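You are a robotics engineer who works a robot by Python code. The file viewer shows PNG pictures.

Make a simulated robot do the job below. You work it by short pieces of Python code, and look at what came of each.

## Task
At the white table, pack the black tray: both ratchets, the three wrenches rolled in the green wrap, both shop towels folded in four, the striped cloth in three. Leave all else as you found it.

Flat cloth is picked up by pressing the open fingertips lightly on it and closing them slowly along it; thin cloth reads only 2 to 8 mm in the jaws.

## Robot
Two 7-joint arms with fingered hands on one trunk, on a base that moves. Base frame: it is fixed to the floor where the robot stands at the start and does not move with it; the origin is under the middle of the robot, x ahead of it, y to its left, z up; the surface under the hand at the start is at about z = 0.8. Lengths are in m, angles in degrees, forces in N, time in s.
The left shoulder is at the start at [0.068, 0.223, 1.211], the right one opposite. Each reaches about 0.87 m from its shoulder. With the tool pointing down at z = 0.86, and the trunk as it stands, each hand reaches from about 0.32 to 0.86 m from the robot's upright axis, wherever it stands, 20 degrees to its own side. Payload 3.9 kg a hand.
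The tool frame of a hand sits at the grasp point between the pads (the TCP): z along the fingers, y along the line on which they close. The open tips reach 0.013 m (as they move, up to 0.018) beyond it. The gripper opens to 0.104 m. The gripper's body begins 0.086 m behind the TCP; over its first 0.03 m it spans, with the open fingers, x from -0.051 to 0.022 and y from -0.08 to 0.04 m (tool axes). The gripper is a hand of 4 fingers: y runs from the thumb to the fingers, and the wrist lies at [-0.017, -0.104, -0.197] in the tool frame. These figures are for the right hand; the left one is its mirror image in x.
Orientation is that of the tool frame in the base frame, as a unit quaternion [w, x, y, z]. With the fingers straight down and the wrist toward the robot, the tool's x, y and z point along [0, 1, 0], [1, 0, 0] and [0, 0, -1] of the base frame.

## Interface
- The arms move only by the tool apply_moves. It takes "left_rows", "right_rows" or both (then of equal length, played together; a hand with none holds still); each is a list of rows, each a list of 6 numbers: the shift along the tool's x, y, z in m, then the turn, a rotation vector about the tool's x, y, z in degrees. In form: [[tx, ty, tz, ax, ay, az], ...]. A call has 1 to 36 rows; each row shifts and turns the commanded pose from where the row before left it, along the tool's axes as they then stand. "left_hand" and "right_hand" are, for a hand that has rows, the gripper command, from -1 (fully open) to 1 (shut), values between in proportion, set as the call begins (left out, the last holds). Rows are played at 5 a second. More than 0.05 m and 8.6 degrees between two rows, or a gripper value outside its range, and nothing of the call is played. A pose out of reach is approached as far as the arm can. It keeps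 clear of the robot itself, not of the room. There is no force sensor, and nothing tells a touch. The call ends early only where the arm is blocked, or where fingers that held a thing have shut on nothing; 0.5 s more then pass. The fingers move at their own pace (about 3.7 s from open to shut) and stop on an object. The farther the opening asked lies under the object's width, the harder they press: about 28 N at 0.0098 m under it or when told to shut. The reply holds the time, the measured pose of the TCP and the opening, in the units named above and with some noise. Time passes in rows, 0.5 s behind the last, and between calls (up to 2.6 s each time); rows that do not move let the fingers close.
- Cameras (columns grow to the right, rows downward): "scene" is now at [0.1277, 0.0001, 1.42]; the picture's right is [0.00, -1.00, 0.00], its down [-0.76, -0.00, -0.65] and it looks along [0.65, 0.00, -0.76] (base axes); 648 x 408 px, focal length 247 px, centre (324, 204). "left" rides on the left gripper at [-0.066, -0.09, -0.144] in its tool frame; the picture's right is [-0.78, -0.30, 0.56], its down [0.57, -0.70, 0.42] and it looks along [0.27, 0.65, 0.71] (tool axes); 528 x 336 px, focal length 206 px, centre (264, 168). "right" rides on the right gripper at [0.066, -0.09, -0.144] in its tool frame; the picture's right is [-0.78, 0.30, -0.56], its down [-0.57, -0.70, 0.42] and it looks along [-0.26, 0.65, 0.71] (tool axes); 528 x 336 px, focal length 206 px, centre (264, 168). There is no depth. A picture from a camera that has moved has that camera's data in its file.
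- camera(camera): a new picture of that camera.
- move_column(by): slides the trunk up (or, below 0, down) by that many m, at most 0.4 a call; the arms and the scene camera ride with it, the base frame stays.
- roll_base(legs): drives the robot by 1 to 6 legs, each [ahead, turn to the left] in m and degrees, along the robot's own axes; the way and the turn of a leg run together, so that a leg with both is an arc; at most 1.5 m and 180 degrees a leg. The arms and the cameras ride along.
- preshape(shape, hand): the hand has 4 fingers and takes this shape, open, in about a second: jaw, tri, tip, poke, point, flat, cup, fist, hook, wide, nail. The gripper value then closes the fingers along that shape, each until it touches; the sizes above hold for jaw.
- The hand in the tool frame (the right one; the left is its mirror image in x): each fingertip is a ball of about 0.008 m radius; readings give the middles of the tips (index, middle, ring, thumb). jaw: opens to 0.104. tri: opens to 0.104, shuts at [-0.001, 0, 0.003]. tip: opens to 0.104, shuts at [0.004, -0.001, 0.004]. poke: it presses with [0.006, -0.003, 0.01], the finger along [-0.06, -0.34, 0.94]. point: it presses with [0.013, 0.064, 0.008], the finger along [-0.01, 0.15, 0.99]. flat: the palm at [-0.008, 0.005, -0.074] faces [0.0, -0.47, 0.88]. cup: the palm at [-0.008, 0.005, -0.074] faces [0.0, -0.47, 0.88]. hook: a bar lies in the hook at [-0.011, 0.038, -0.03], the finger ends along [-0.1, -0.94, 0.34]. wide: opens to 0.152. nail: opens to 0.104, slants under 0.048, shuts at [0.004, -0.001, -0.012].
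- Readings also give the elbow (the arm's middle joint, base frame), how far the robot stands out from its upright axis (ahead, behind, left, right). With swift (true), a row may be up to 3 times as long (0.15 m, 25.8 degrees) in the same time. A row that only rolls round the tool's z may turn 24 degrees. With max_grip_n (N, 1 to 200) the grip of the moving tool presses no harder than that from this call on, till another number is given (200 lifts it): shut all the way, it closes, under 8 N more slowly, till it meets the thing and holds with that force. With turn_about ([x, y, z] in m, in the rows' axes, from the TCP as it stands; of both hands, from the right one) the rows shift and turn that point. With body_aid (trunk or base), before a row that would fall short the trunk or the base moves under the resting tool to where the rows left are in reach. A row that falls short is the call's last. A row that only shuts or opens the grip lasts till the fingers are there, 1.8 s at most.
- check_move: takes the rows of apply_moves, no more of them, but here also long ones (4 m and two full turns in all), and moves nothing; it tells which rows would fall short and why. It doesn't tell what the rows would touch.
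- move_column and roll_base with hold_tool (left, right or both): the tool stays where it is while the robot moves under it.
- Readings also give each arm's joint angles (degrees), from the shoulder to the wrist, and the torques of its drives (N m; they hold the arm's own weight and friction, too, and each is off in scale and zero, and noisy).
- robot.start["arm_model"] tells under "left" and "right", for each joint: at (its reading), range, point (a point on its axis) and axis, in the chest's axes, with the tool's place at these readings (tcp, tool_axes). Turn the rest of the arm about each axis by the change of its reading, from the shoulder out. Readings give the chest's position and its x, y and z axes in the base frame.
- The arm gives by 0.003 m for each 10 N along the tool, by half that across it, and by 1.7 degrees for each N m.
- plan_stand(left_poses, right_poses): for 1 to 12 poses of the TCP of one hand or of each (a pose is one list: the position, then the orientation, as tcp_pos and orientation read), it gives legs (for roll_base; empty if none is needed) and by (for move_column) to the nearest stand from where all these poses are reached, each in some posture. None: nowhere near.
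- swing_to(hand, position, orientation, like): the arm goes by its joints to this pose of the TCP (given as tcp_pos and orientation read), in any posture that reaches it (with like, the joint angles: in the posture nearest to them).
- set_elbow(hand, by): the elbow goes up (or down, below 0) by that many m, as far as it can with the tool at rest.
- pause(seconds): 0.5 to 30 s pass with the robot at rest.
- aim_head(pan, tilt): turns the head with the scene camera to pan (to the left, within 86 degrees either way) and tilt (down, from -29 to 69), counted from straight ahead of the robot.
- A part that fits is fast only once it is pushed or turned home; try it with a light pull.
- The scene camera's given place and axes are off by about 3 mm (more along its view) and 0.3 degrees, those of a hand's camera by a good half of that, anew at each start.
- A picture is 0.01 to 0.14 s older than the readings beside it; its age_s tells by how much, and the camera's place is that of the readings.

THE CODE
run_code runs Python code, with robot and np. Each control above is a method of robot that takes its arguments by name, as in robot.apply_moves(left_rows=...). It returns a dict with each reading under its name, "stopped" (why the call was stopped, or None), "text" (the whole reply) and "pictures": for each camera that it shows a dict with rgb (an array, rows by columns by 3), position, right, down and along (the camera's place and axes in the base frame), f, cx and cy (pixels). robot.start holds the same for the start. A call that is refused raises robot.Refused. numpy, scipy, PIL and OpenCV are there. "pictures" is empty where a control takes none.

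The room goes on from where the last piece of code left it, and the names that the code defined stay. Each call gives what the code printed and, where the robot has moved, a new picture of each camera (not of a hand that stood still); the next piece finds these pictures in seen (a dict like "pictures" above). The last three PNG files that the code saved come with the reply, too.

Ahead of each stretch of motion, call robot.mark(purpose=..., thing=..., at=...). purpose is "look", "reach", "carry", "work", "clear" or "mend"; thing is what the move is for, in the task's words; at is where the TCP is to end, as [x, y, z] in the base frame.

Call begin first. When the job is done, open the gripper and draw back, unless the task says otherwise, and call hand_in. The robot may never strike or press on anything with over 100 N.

Request:
begin()

```text
The code runs in /workdir/runs/start0.
time: 0.0
left_tcp_pos: [0.4231, 0.264, 0.9598]
left_orientation: [0.001, 0.709, 0.705, 0.002]
left_grip_width: 0.1036
left_shape: jaw
left_fingertips: [[-0.012, 0.0597, 0.0039], [0.011, 0.0611, 0.0038], [0.0355, 0.0601, -0.0003], [0.0001, -0.0595, 0.0007]]
left_joint angles: [-4.2, -6.9, -1.1, 143.3, -5.2, -102.0, -6.1]
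left_joint torques: [6.43, -0.72, -1.52, 5.96, -0.44, 0.68, -0.06]
left_elbow: [0.079, 0.1881, 0.9232]
right_tcp_pos: [0.4646, -0.1259, 0.9413]
right_orientation: [0.001, 0.71, 0.704, -0.003]
right_grip_width: 0.1036
right_shape: jaw
right_fingertips: [[0.0123, 0.0594, 0.0029], [-0.0105, 0.06, 0.0043], [-0.0356, 0.0581, 0.0], [0.0005, -0.0596, 0.0007]]
right_joint angles: [2.2, 6.2, -28.4, 131.9, -12.1, -98.5, 26.0]
right_joint torques: [8.33, -2.15, 1.26, 6.46, -0.79, 0.66, 0.12]
right_elbow: [0.1079, -0.2401, 0.9231]
trunk travel left (down, up): [-0.664, 0.276]
robot x, y, heading: [-0.0034, -0.0008, 0.0]
stands out: [0.54, 0.24, 0.32, 0.31]
chest position: [0.0001, -0.0001, 1.2109]
chest axes: [[1.0, 0.0, -0.0001], [0.0, 1.0, 0.0], [0.0001, 0.0, 1.0]]
head pan, tilt: [0.0, 49.4]
at 0 s; pictures: scene, right, left
```

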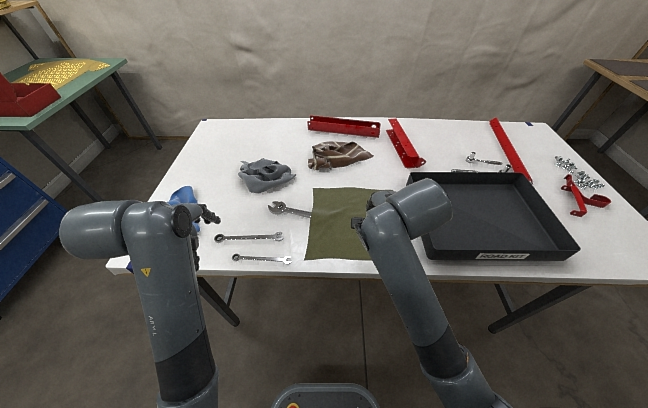

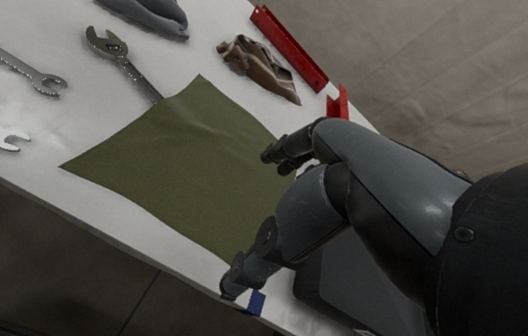

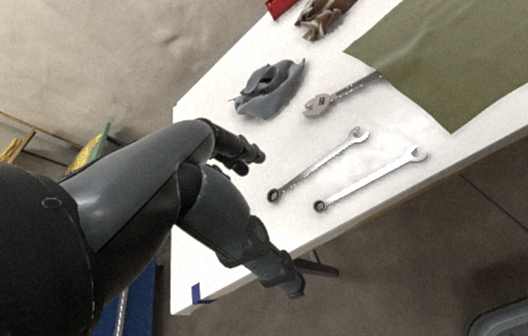

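```python
from PIL import Image
import cv2, json
print(robot.start.keys())
P=robot.start['pictures']
for k,v in P.items():
    print(k,{a:(b if a!='rgb' else b.shape) for a,b in v.items()})
print(json.dumps(robot.start['arm_model'],default=lambda x: np.array(x).tolist()))
def up(pic,name,box=None,s=3):
    im=Image.fromarray(np.array(pic['rgb']).astype(np.uint8))
    if box: im=im.crop(box)
    im=im.resize((int(im.width*s),int(im.height*s)),Image.LANCZOS); im.save(name)
up(P['scene'],'a.png',(100,100,400,300),5)
up(P['scene'],'b.png',(350,100,648,300),5)
```

```text
dict_keys(['stopped', 'text', 'time', 'left_tcp_pos', 'left_orientation', 'left_grip_width', 'left_shape', 'left_fingertips', 'left_joint angles', 'left_joint torques', 'left_elbow', 'right_tcp_pos', 'right_orientation', 'right_grip_width', 'right_shape', 'right_fingertips', 'right_joint angles', 'right_joint torques', 'right_elbow', 'trunk travel left (down, up)', 'robot x, y, heading', 'stands out', 'chest position', 'chest axes', 'head pan, tilt', 'pictures', 'arm_model'])
scene {'position': array([1.277e-01, 1.000e-04, 1.420e+00]), 'right': array([ 2.e-04, -1.e+00,  0.e+00]), 'down': array([-7.589e-01, -2.000e-04, -6.512e-01]), 'along': array([ 6.512e-01,  1.000e-04, -7.589e-01]), 'f': 246.6, 'cx': 324.0, 'cy': 204.0, 'age_s': 0.05, 'rgb': (408, 648, 3)}
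right {'position': array([ 0.3769, -0.0587,  1.0845]), 'right': array([ 0.2909, -0.7758,  0.5599]), 'down': array([-0.7071, -0.5685, -0.4204]), 'along': array([ 0.6445, -0.2736, -0.714 ]), 'f': 206.2, 'cx': 264.0, 'cy': 168.0, 'age_s': 0.051, 'rgb': (336, 528, 3)}
left {'position': array([0.332 , 0.1986, 1.1027]), 'right': array([-0.2979, -0.7723, -0.5609]), 'down': array([-0.6963,  0.5778, -0.4258]), 'along': array([ 0.6531,  0.2637, -0.7099]), 'f': 206.2, 'cx': 264.0, 'cy': 168.0, 'age_s': 0.032, 'rgb': (336, 528, 3)}
{"left": {"at": [-4.24, -6.87, -1.11, 143.33, -5.16, -101.97, -6.06], "range": [[-66.0, 170.0], [-23.0, 147.0], [-147.0, 147.0], [2.0, 144.0], [-164.0, 164.0], [-115.0, 115.0], [-172.0, 172.0]], "point": [[0.0699, 0.1535, 0.0001], [0.0683, 0.223, 0.0001], [0.0625, 0.2126, -0.0858], [0.0786, 0.1883, -0.2883], [0.1721, 0.1969, -0.2253], [0.3178, 0.2809, -0.0544], [0.3511, 0.2808, -0.0982]], "axis": [[0.0, -0.9553, -0.2955], [0.9973, 0.0219, -0.0706], [0.0674, 0.1204, 0.9904], [0.0108, -0.9927, 0.1199], [-0.6498, -0.0981, -0.7537], [0.079, -0.995, 0.0614], [-0.6048, 0.0011, 0.7964]], "slides": [false, false, false, false, false, false, false], "tcp": [0.4229, 0.264, -0.2506], "tool_axes": [[0.0051, 1.0, 0.0025], [1.0, -0.0051, 0.0037], [0.0037, 0.0025, -1.0]]}, "right": {"at": [2.2, 6.18, -28.41, 131.9, -12.06, -98.54, 25.96], "range": [[-66.0, 170.0], [-23.0, 147.0], [-147.0, 147.0], [2.0, 144.0], [-164.0, 164.0], [-115.0, 115.0], [-172.0, 172.0]], "point": [[0.0699, -0.1536, 0.0001], [0.0707, -0.2231, 0.0001], [0.0739, -0.2324, -0.0861], [0.1077, -0.2398, -0.2878], [0.1942, -0.1855, -0.2393], [0.3605, -0.141, -0.0724], [0.3935, -0.1415, -0.1164]], "axis": [[0.0, -0.9553, 0.2955], [-0.9993, -0.0113, -0.0368], [0.0378, -0.1074, -0.9935], [0.4818, -0.869, 0.1123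], [0.6263, 0.4312, 0.6494], [0.3431, -0.9005, 0.267], [0.5992, -0.0091, -0.8006]], "slides": [false, false, false, false, false, false, false], "tcp": [0.4644, -0.1261, -0.2694], "tool_axes": [[0.0082, 1.0, -0.0052], [1.0, -0.0082, -0.0033], [-0.0033, -0.0052, -1.0]]}}
at 0 s; pictures: a.png, b.png
```

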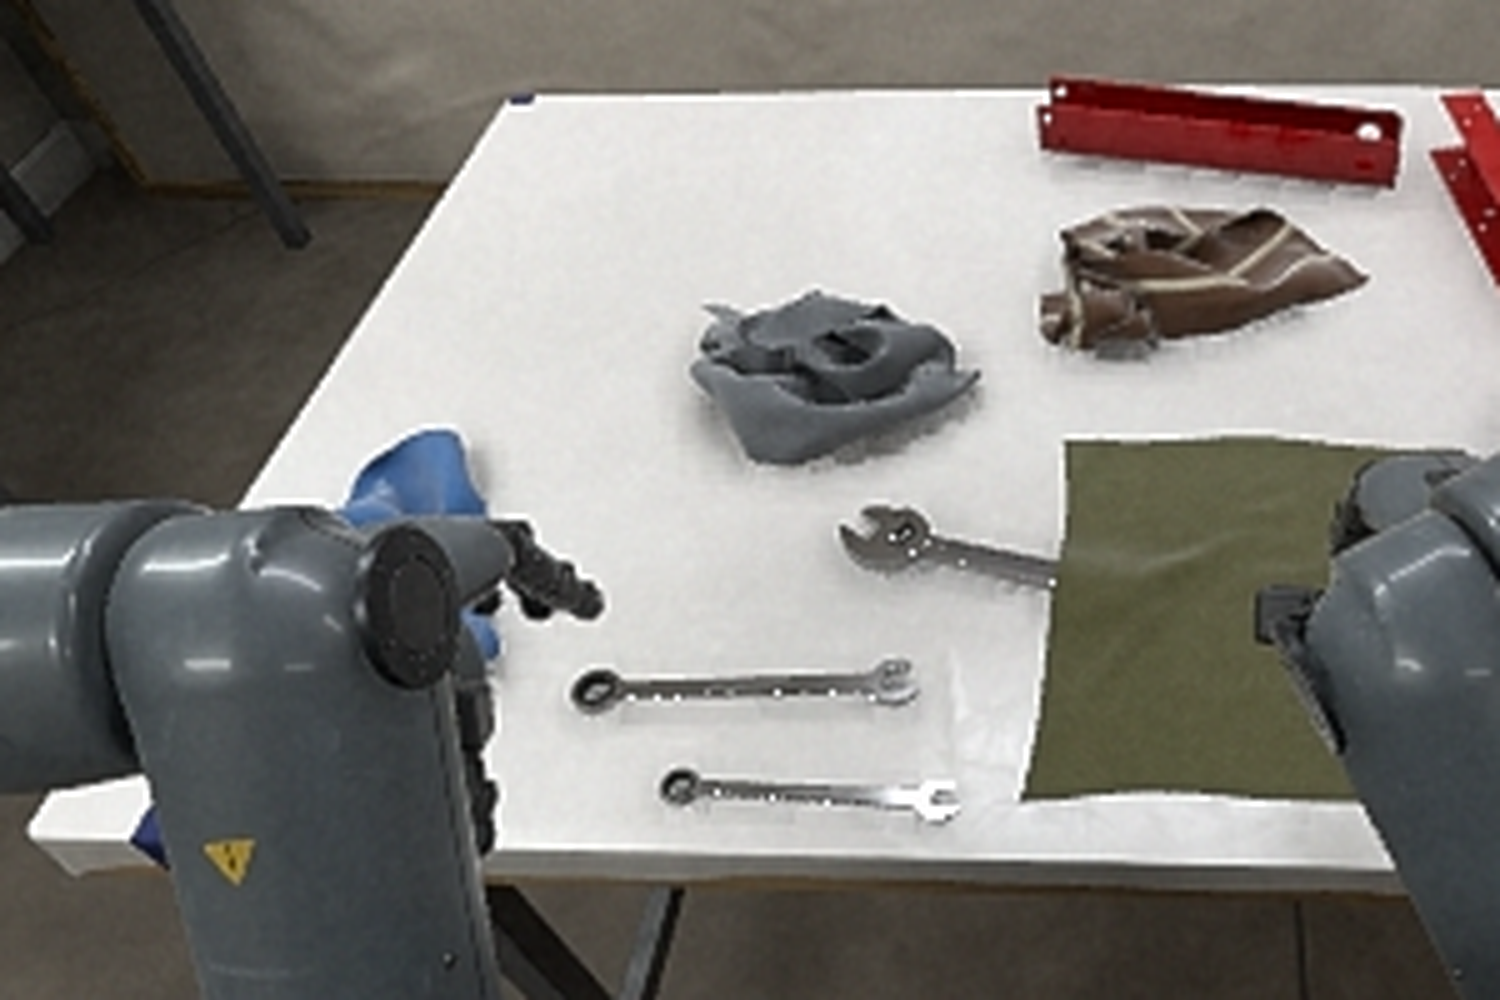

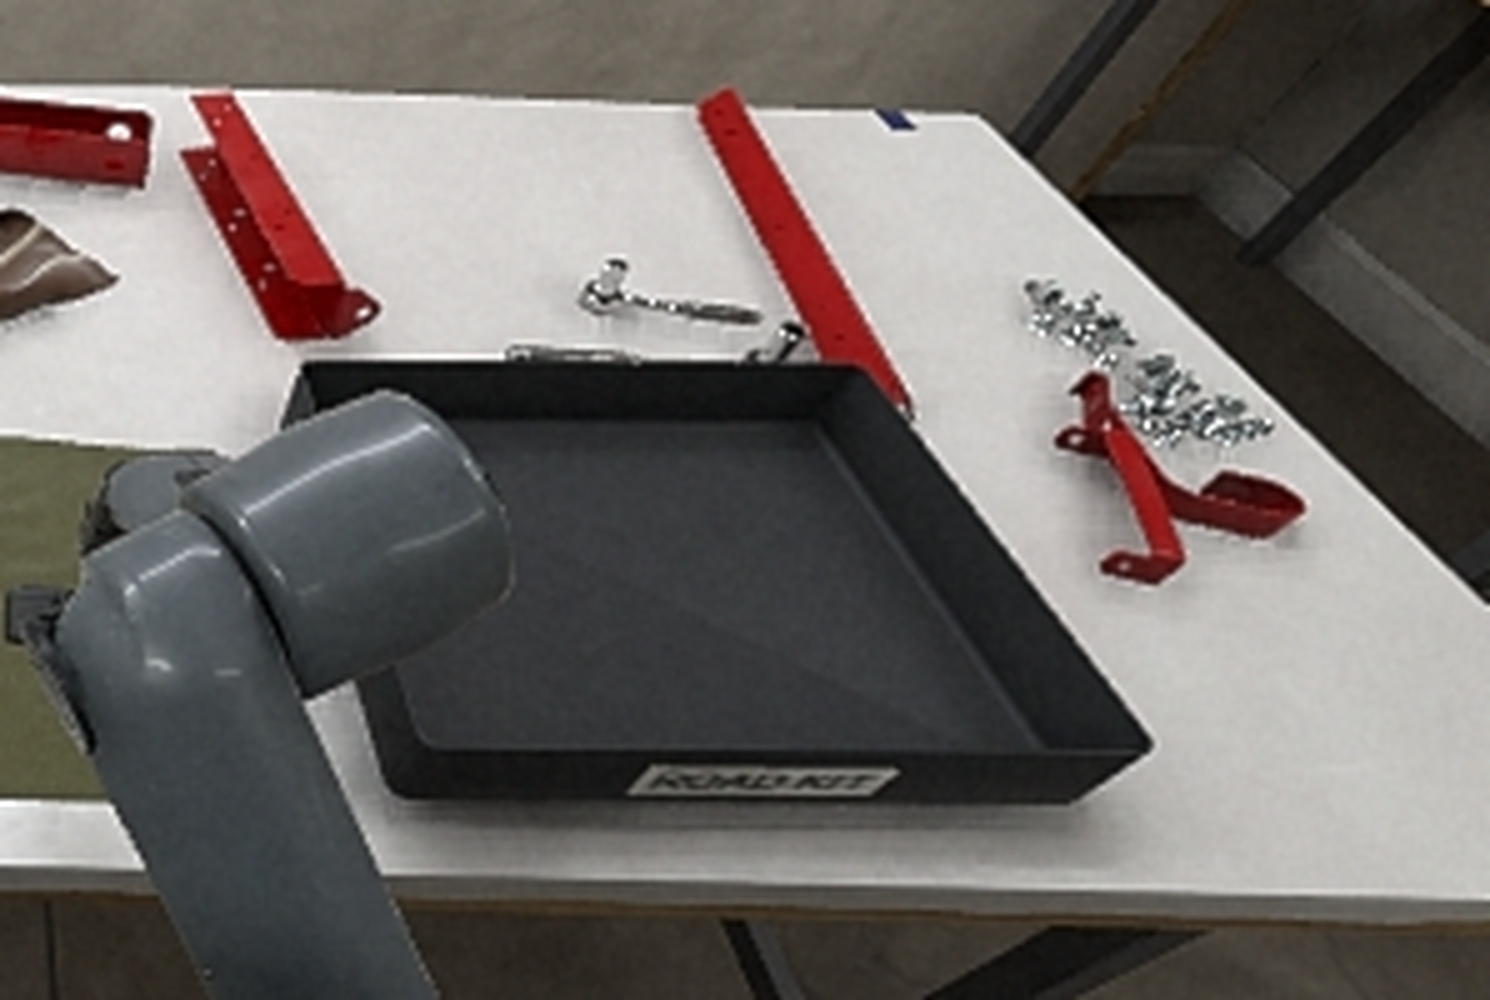

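```python
from scipy.spatial.transform import Rotation as Rot, Slerp
from PIL import ImageDraw
def ray(pic,u,v):
    d=np.array(pic['along'])+np.array(pic['right'])*(u-pic['cx'])/pic['f']+np.array(pic['down'])*(v-pic['cy'])/pic['f']
    return np.array(pic['position']),d/np.linalg.norm(d)
def bp(pic,u,v,z=0.8):
    o,d=ray(pic,u,v); return o+d*(z-o[2])/d[2]
def proj(pic,p):
    q=np.array(p)-np.array(pic['position'])
    a=q@np.array(pic['along'])
    return np.stack([pic['cx']+pic['f']*(q@np.array(pic['right']))/a, pic['cy']+pic['f']*(q@np.array(pic['down']))/a],-1)
def tri(obs):
    A=np.zeros((3,3));b=np.zeros(3)
    for pic,u,v in obs:
        o,d=ray(pic,u,v);M=np.eye(3)-np.outer(d,d);A+=M;b+=M@o
    p=np.linalg.solve(A,b)
    return p,[np.round(proj(pic,p)-[u,v],1) for pic,u,v in obs]
def top(pic,name,x0,x1,y0,y1,z=0.8,res=0.001,grid=0.05,gain=1.0,pts=None):
    xs=np.arange(x1,x0,-res); ys=np.arange(y1,y0,-res)
    X,Y=np.meshgrid(xs,ys,indexing='ij')
    Pp=np.stack([X,Y,np.full_like(X,z)],-1)
    uv=proj(pic,Pp).astype(np.float32)
    behind=((Pp-np.array(pic['position']))@np.array(pic['along']))<0.01
    uv[behind]=-100
    im=cv2.remap(np.array(pic['rgb']).astype(np.uint8),uv[...,0]-0.5,uv[...,1]-0.5,cv2.INTER_CUBIC)
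    if gain!=1: im=(255*(im/255.)**(1/gain)).astype(np.uint8)
    raw=im.copy()
    I=Image.fromarray(im);D=ImageDraw.Draw(I,'RGBA')
    if grid:
        for x in np.arange(np.ceil(x0/grid)*grid,x1,grid):
            r=(x1-x)/res; D.line([(0,r),(I.width,r)],fill=(0,200,255,70)); D.text((2,r),'%.2f'%x,fill=(255,0,0,255))
        for y in np.arange(np.ceil(y0/grid)*grid,y1,grid):
            c=(y1-y)/res; D.line([(c,0),(c,I.height)],fill=(0,200,255,70)); D.text((c+2,2),'%.2f'%y,fill=(255,0,0,255))
    if pts is not None:
        for p in pts:
            r=(x1-p[0])/res;c=(y1-p[1])/res; D.ellipse([c-3,r-3,c+3,r+3],outline=(255,0,255,255))
    if name: I.save(name)
    return raw
top(P['scene'],'a.png',0.35,1.2,-0.95,0.65,res=0.001)
top(P['left'],'b.png',0.35,0.95,-0.25,0.55,res=0.0007)
top(P['right'],'c.png',0.35,0.95,-0.4,0.4,res=0.0007)
```

```text
at 0 s; pictures: a.png, b.png, c.png
```

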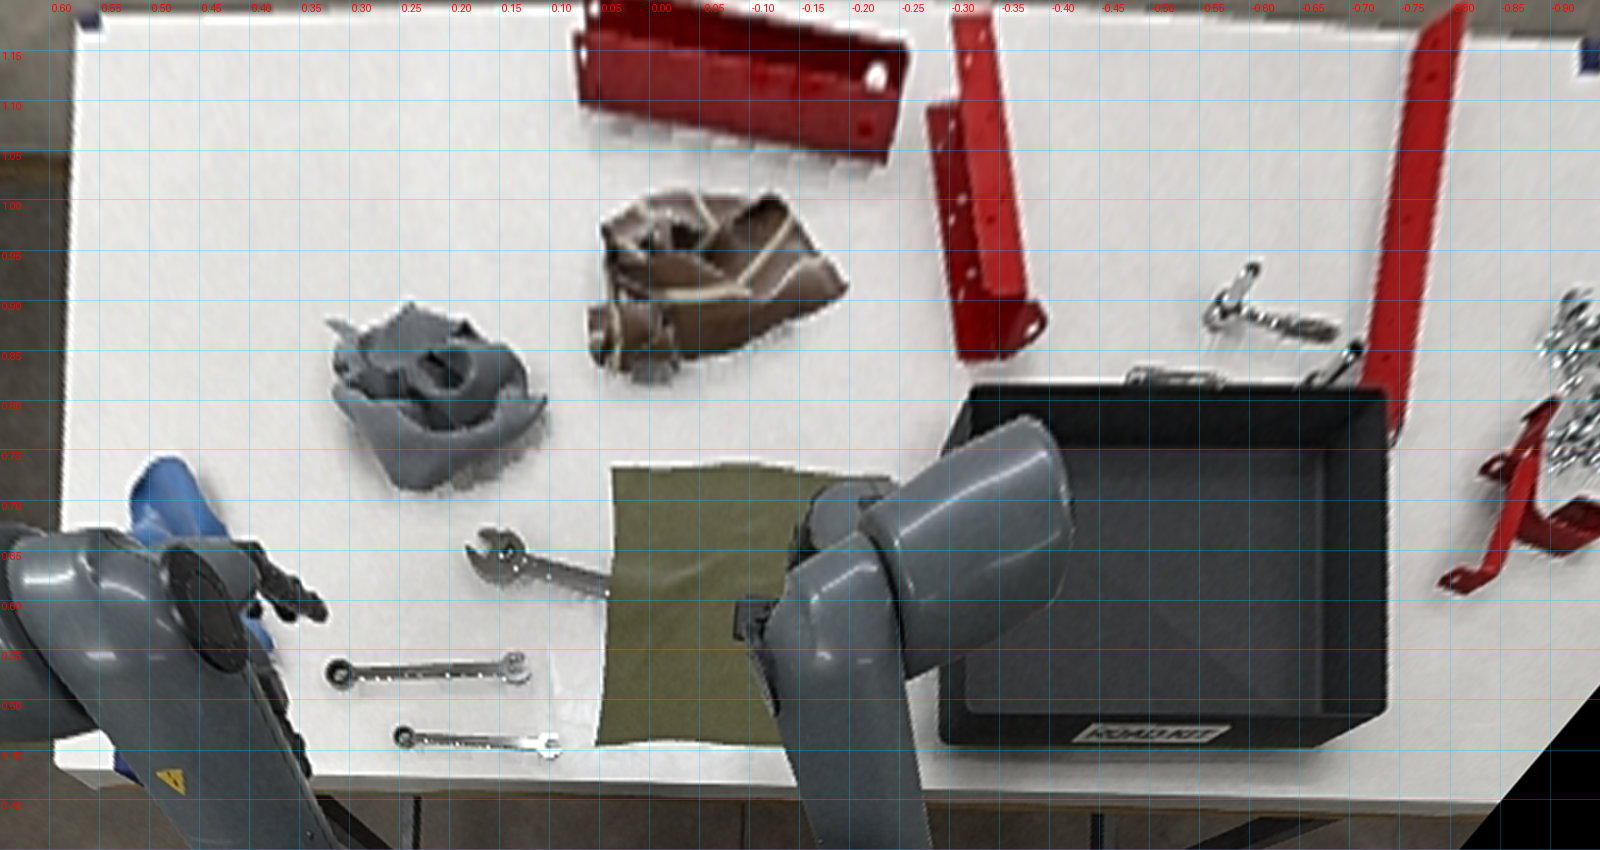

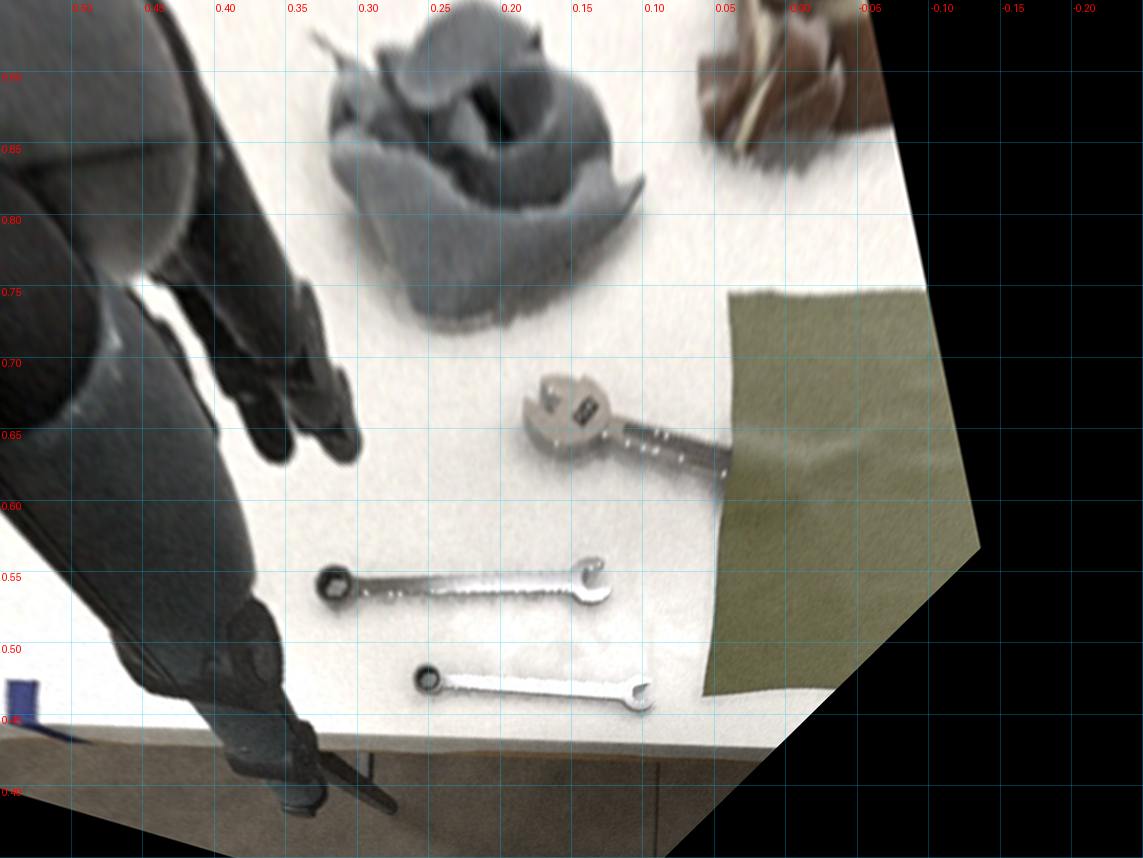

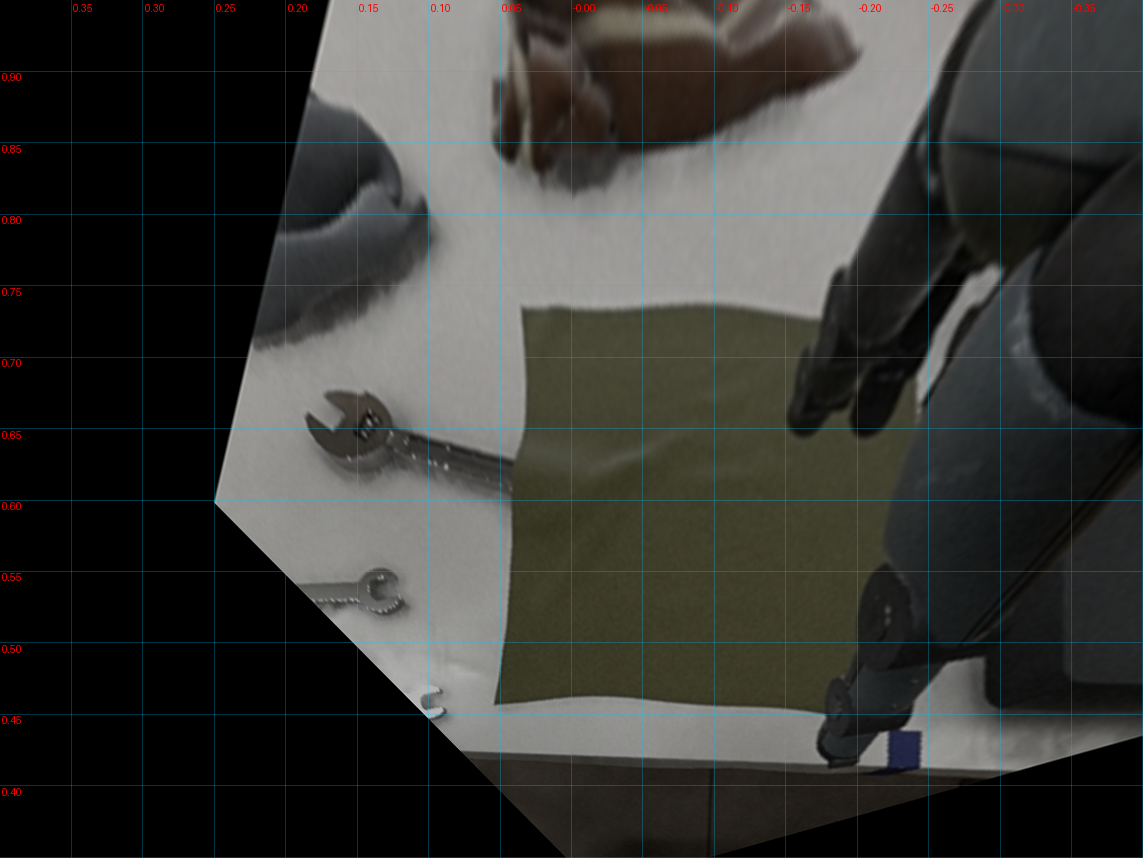

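```python
S=P['scene']
up(S,'a.png',(435,135,535,190),14)
# triangulate wrap corners & wrench features
def uvof(pic,x,y): return proj(pic,[x,y,0.8])
for nm,s,l,r in [('far-left',(0.733,0.037),(0.745,0.040),(0.735,0.035)),('near-left',(0.455,0.054),(0.463,0.058),(0.4565,0.053))]:
    print(nm,tri([(S,*uvof(S,*s)),(P['left'],*uvof(P['left'],*l)),(P['right'],*uvof(P['right'],*r))]))
    print(nm,tri([(S,*uvof(S,*s)),(P['right'],*uvof(P['right'],*r))]))
print('legs',bp(S,238,325,0),bp(S,492,331,0),bp(S,324,383,0.3))
def Rt(yaw=0,pitch=0,roll=0):
    # fingers down; yaw about base z; pitch>0: fingers lean along tool +y (away from the wrist); roll about tool y
    R0=np.array([[0,1,0],[1,0,0],[0,0,-1.]]).T
    return Rot.from_euler('z',yaw,degrees=True)*Rot.from_matrix(R0)*Rot.from_euler('x',-pitch,degrees=True)*Rot.from_euler('y',roll,degrees=True)
def q(R): 
    x=R.as_quat(); return [x[3],x[0],x[1],x[2]]
def Rq(w): return Rot.from_quat([w[1],w[2],w[3],w[0]])
print(Rt(0,20).as_matrix().round(2))
r=robot.plan_stand(right_poses=[[0.87,-0.62,0.81]+q(Rt(-10)),[0.87,-0.62,0.92]+q(Rt(-10)),[0.80,-0.58,0.81]+q(Rt(0)),[0.70,-0.56,0.82]+q(Rt(0))])
print(r['text'])
```

```text
far-left (array([0.74321301, 0.037948  , 0.79507463]), [array([-0.1, -1.1]), array([1.9, 1.5]), array([-0.1, -0.9])])
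far-left (array([0.73717509, 0.03646317, 0.79707057]), [array([ 0.2, -0.3]), array([-0.6,  0.1])])
near-left (array([0.46077807, 0.05537915, 0.79374693]), [array([-0.3, -0.8]), array([3.2, 2.4]), array([ 2.2, -1.6])])
near-left (array([0.45750294, 0.05449692, 0.79569782]), [array([-0. , -0.1]), array([0. , 0.2])])
legs [0.49475049 0.45930388 0.        ] [ 0.46574209 -0.88395996  0.        ] [2.18944939e-01 5.89186431e-05 3.00000000e-01]
[[ 0.    0.94  0.34]
 [ 1.    0.    0.  ]
 [ 0.    0.34 -0.94]]
legs: [[0.0, -26.6], [0.3354, 0.0], [0.0, 26.6]]
by: 0.0
at 0 s; pictures: scene, a.png
```

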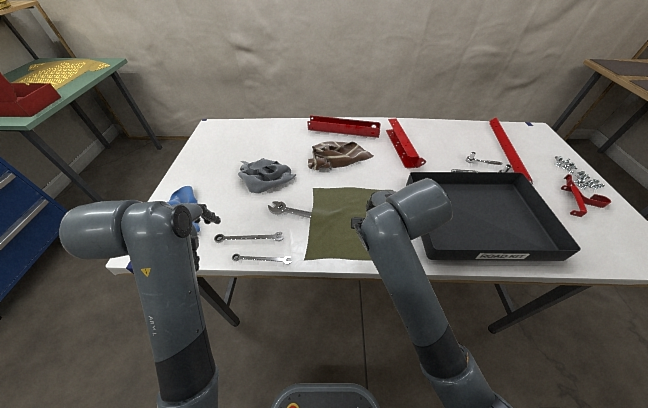

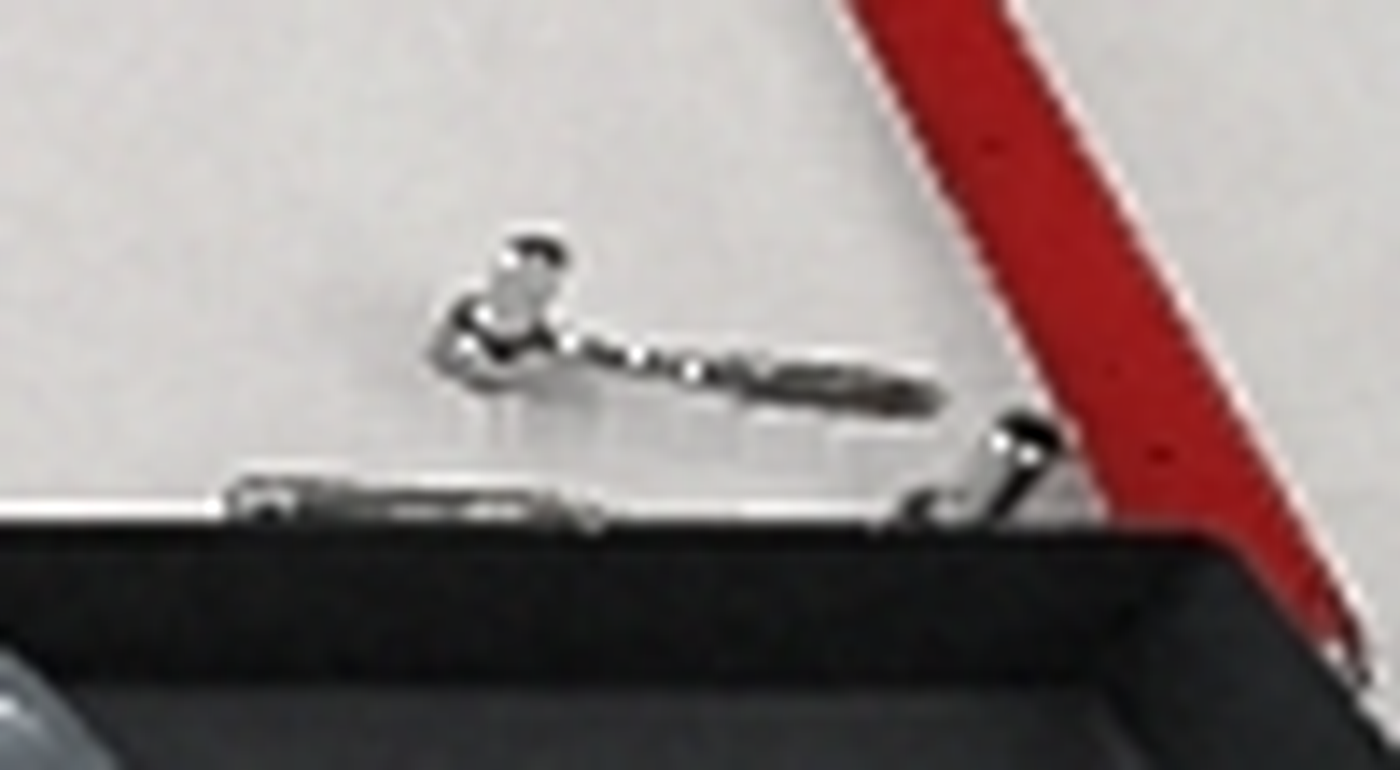

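```python
from scipy.interpolate import PchipInterpolator, CubicHermiteSpline
R0=Rot.from_matrix(np.array([[0,1,0],[1,0,0],[0,0,-1.]]).T)
def ypr(R):
    # R = Rz(yaw) R0 Rx(-pitch) Ry(roll) = Rz(yaw) Ry(-pitch) Rx(roll) R0
    e=(R*R0.inv()).as_euler('ZYX',degrees=True); return np.array([e[0],-e[1],e[2]])
assert np.allclose(ypr(Rt(20,30,10)),[20,30,10])
last=dict(robot.start); cmd={}
def meas(h,r=None):
    r=r or last
    return np.r_[r[h+'_tcp_pos'],ypr(Rq(r[h+'_orientation']))]
def sync(hs=('left','right')):
    for h in hs: cmd[h]=meas(h)
sync()
def upd(r,show=True):
    for k,v in r.items():
        if k!='pictures': last[k]=v
    if show: status(r)
    return r
def status(r=None):
    r=r or last
    if r.get('stopped'): print('STOPPED:',r['stopped'])
    for h in ('left','right'):
        m=meas(h)
        print(h,'pos',m[:3].round(4),'ypr',m[3:].round(1),'err mm',((m[:3]-cmd[h][:3])*1000).round(1),'w',last[h+'_grip_width'],last[h+'_shape'],'q',np.round(last[h+'_joint angles']).astype(int).tolist())
    print('t',last['time'],'base',last['robot x, y, heading'],'chest z',last['chest position'][2])
def full(w,prev):
    w=list(w)+[None]*(6-len(w))
    return np.array([p if a is None else a for a,p in zip(w,prev)],float)
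def dense(start,wps,ns):
    W=[np.array(start,float)]
    for w in wps: W.append(full(w,W[-1]))
    W=np.array(W);T=np.r_[0,np.cumsum(ns)].astype(float)
    d=PchipInterpolator(T,W,axis=0).derivative()(T) if len(T)>2 else np.zeros_like(W)
    d[0]=0.4*(W[1]-W[0])/ns[0]; d[-1]=0.3*(W[-1]-W[-2])/ns[-1]
    return CubicHermiteSpline(T,W,d,axis=0)(np.arange(0,T[-1]+1))
def torows(D):
    rows=[]
    for a,b in zip(D[:-1],D[1:]):
        Ra,Rb=Rt(*a[3:]),Rt(*b[3:])
        rows.append(np.r_[Ra.inv().apply(b[:3]-a[:3]),(Ra.inv()*Rb).as_rotvec(degrees=True)].tolist())
    return rows
def autons(paths,v,w=6.0):
    n=len(next(iter(paths.values())));ns=np.ones(n,int)
    vs=np.broadcast_to(v,(n,))
    for h,wps in paths.items():
        p=cmd[h]
        for i,x in enumerate(wps):
            x=full(x,p)
            ang=np.degrees((Rt(*p[3:]).inv()*Rt(*x[3:])).magnitude())
            ns[i]=max(ns[i],np.ceil(np.linalg.norm(x[:3]-p[:3])/vs[i]-1e-6),np.ceil(ang/w-1e-6));p=x
    return ns
def plan(L=None,R=None,v=0.03,ns=None):
    paths={h:p for h,p in (('left',L),('right',R)) if p is not None}
    ns=autons(paths,v) if ns is None else np.array(ns)
    for it in range(30):
        D={h:dense(cmd[h],p,ns) for h,p in paths.items()}
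        bad=set()
        for h in D:
            rr=np.array(torows(D[h]))
            for i in np.where((np.linalg.norm(rr[:,:3],axis=1)>0.049)|(np.linalg.norm(rr[:,3:],axis=1)>8.5))[0]:
                bad.add(int(np.searchsorted(np.cumsum(ns),i,side='right')))
        if not bad: break
        for b in bad: ns[b]+=1
    return D
def play(D,lh=None,rh=None,show=True,**kw):
    n=len(next(iter(D.values())))-1; i=0
    nch=int(np.ceil(n/36)); ch=int(np.ceil(n/nch))
    while i<n:
        j=min(n,i+ch); a=dict(kw)
        for h in D: a[h+'_rows']=torows(D[h][i:j+1])
        if i==0:
            if lh is not None: a['left_hand']=lh
            if rh is not None: a['right_hand']=rh
        r=robot.apply_moves(**a); upd(r,False)
        for h in D: cmd[h]=D[h][j].copy()
        if r.get('stopped'):
            print(r['text'][:600]); sync(list(D)); break
        i=j
    if show: status(r)
    return r
def go(L=None,R=None,lh=None,rh=None,v=0.03,ns=None,show=True,**kw):
    return play(plan(L,R,v,ns),lh,rh,show,**kw)
def chk(L=None,R=None,v=0.045):
    D=plan(L,R,v); a={}
    for h in D:
        d=D[h]
        if len(d)>37: d=d[np.round(np.linspace(0,len(d)-1,37)).astype(int)]
        a[h+'_rows']=torows(d)
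    print(robot.check_move(**a)['text'])
def gw(w): return float(np.clip(1-2*w/0.104,-1,1))
def cam(c='scene'):
    return robot.camera(camera=c)['pictures'][c]
robot.mark(purpose='reach',thing='ratchets',at=[0.67,-0.27,0.94])
r=robot.roll_base(legs=[[0,-35],[0.25,0],[0,35]]); upd(r,False); sync(); status(r)
print(r['text'])
```

```text
left pos [0.6306 0.1255 0.96  ] ypr [0.6 0.2 0.1] err mm [0. 0. 0.] w 0.1036 jaw q [-4, -8, -1, 143, -6, -102, -7]
right pos [ 0.6782 -0.2637  0.9412] ypr [ 0.5 -0.2 -0.3] err mm [0. 0. 0.] w 0.1036 jaw q [2, 6, -28, 132, -12, -98, 26]
t 5.3 base [0.2088, -0.1477, 0.6] chest z 1.211
time: 5.3
left_tcp_pos: [0.6306, 0.1255, 0.96]
left_orientation: [0.001, 0.703, 0.711, 0.002]
left_grip_width: 0.1036
left_shape: jaw
left_fingertips: [[-0.012, 0.0597, 0.0039], [0.011, 0.0611, 0.0038], [0.0355, 0.0601, -0.0003], [0.0001, -0.0595, 0.0007]]
left_joint angles: [-4.2, -7.7, -1.0, 143.3, -5.7, -101.9, -6.7]
left_joint torques: [5.89, -0.87, -1.84, 5.93, -0.46, 0.64, -0.07]
left_elbow: [0.2879, 0.0411, 0.9229]
right_tcp_pos: [0.6782, -0.2637, 0.9412]
right_orientation: [0.001, 0.704, 0.71, -0.003]
right_grip_width: 0.1036
right_shape: jaw
right_fingertips: [[0.0123, 0.0594, 0.0029], [-0.0105, 0.06, 0.0043], [-0.0355, 0.0597, 0.0006], [0.0005, -0.0596, 0.0007]]
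right_joint angles: [2.1, 6.2, -28.5, 132.0, -12.1, -98.5, 26.0]
right_joint torques: [7.66, -2.09, 1.09, 6.5, -0.73, 0.69, 0.09]
right_elbow: [0.323, -0.3829, 0.9229]
trunk travel left (down, up): [-0.664, 0.276]
robot x, y, heading: [0.2088, -0.1477, 0.6]
stands out: [0.54, 0.24, 0.32, 0.31]
chest position: [0.2123, -0.1452, 1.211]
chest axes: [[0.9999, 0.0161, 0.0], [-0.0161, 0.9999, 0.0004], [0.0, -0.0004, 1.0]]
head pan, tilt: [0.0, 49.4]
at 5 s; pictures: scene, right, left
```

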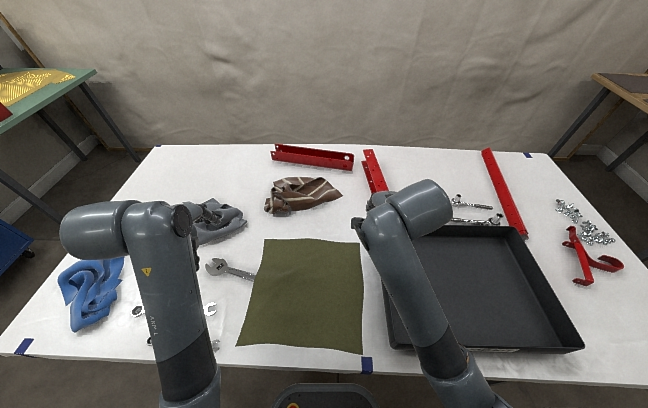

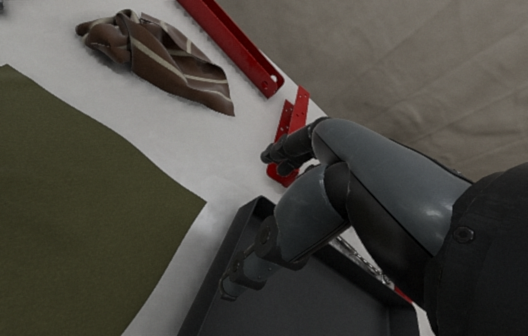

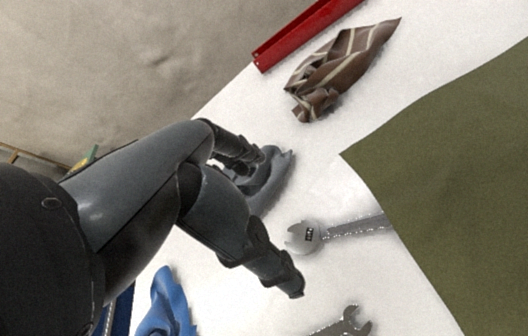

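```python
S1=seen['scene']; P1=dict(seen)
top(S1,'a.png',0.35,1.2,-0.95,0.65,res=0.001)
up(S1,'b.png',(430,180,530,240),14)
top(S1,'c.png',0.7,1.0,-0.8,-0.4,z=0.808,res=0.0004,grid=0.02)
```

```text
at 5 s; pictures: a.png, b.png, c.png
```

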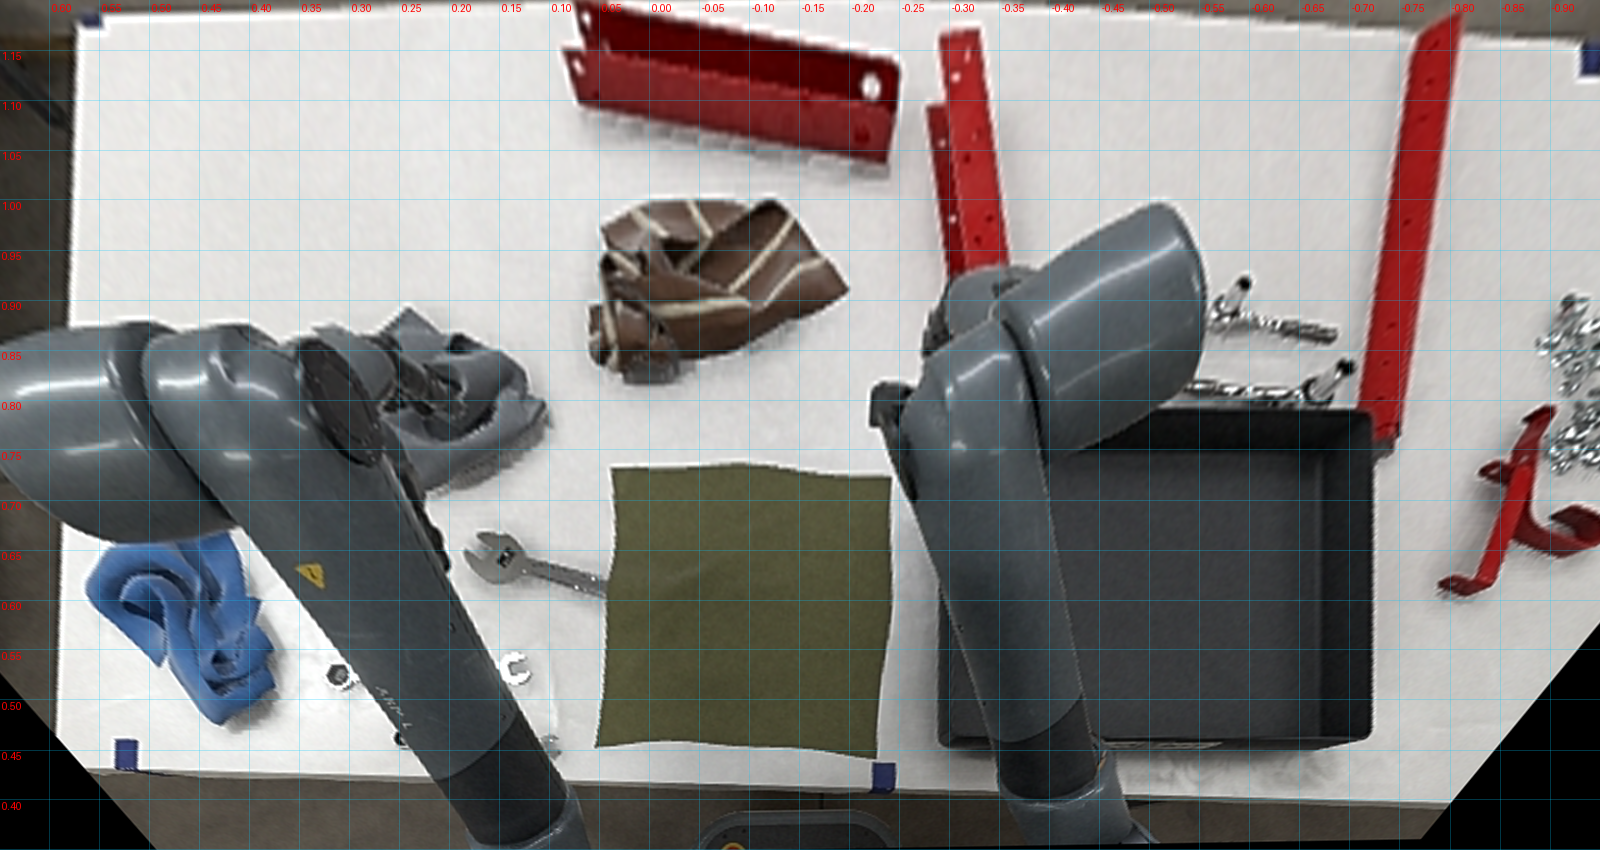

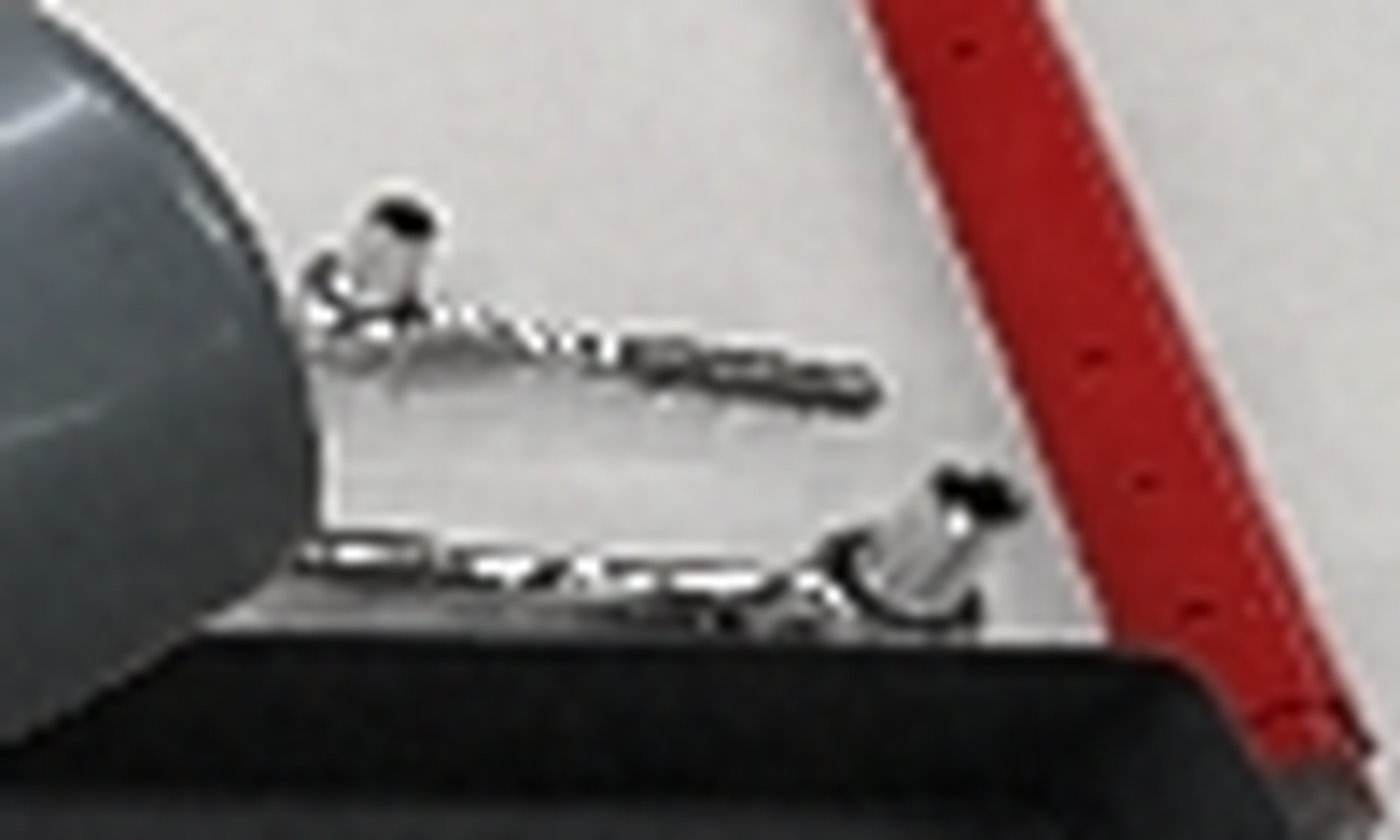

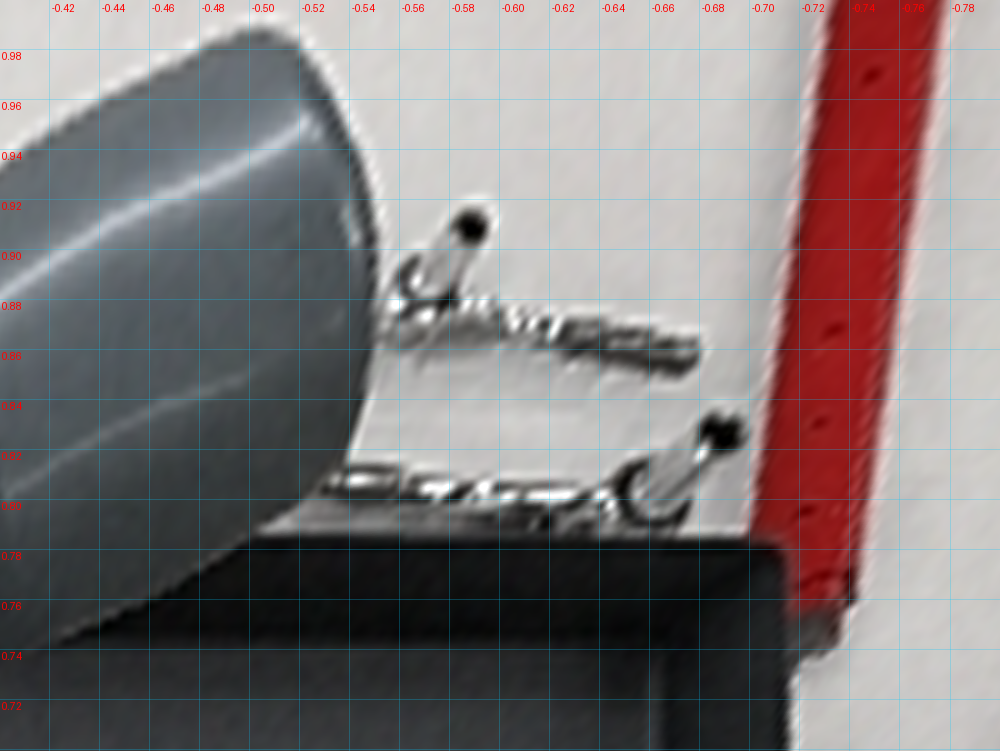

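```python
robot.mark(purpose='reach',thing='small ratchet',at=[0.871,-0.605,0.812])
W=[[0.83,-0.53,0.925,-8,0,0],[0.871,-0.605,0.865,-10.6,0,0]]
chk(R=W+[[0.871,-0.605,0.81]])
r=go(R=W,rh=gw(0.036),v=0.035)
print(last['right_fingertips'])
```

```text
every row is in reach
right fingertips at the last pose, as now bent (base frame): [[0.931, -0.604, 0.807], [0.928, -0.627, 0.806], [0.923, -0.65, 0.81], [0.812, -0.594, 0.809]]
left pos [0.6309 0.1255 0.9598] ypr [0.6 0.2 0.1] err mm [ 0.3  0.  -0.2] w 0.1036 jaw q [-4, -8, -1, 143, -6, -102, -7]
right pos [ 0.8708 -0.6044  0.8647] ypr [-10.6   0.2  -0.1] err mm [-0.2  0.6 -0.3] w 0.0358 jaw q [24, 29, 8, 77, 22, -68, 6]
t 8.9 base [0.2088, -0.1477, 0.6] chest z 1.2111
[[0.0097, 0.0265, 0.0041], [-0.0108, 0.026, 0.0043], [-0.0322, 0.0258, 0.0013], [0.0001, -0.0266, 0.0024]]
at 9 s; pictures: scene, right
```

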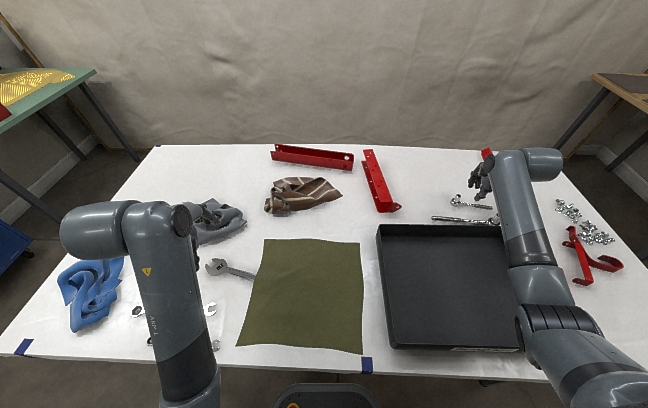

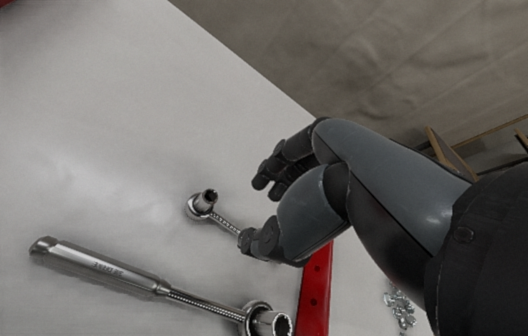

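```python
S2=seen['scene'];H2=seen['right']
top(H2,'a.png',0.72,0.96,-0.72,-0.42,z=0.808,res=0.0003,grid=0.02,gain=1.3)
up(H2,'b.png',(0,130,330,336),4)
up(S2,'c.png',(420,160,530,240),12)
```

```text
at 9 s; pictures: a.png, b.png, c.png
```

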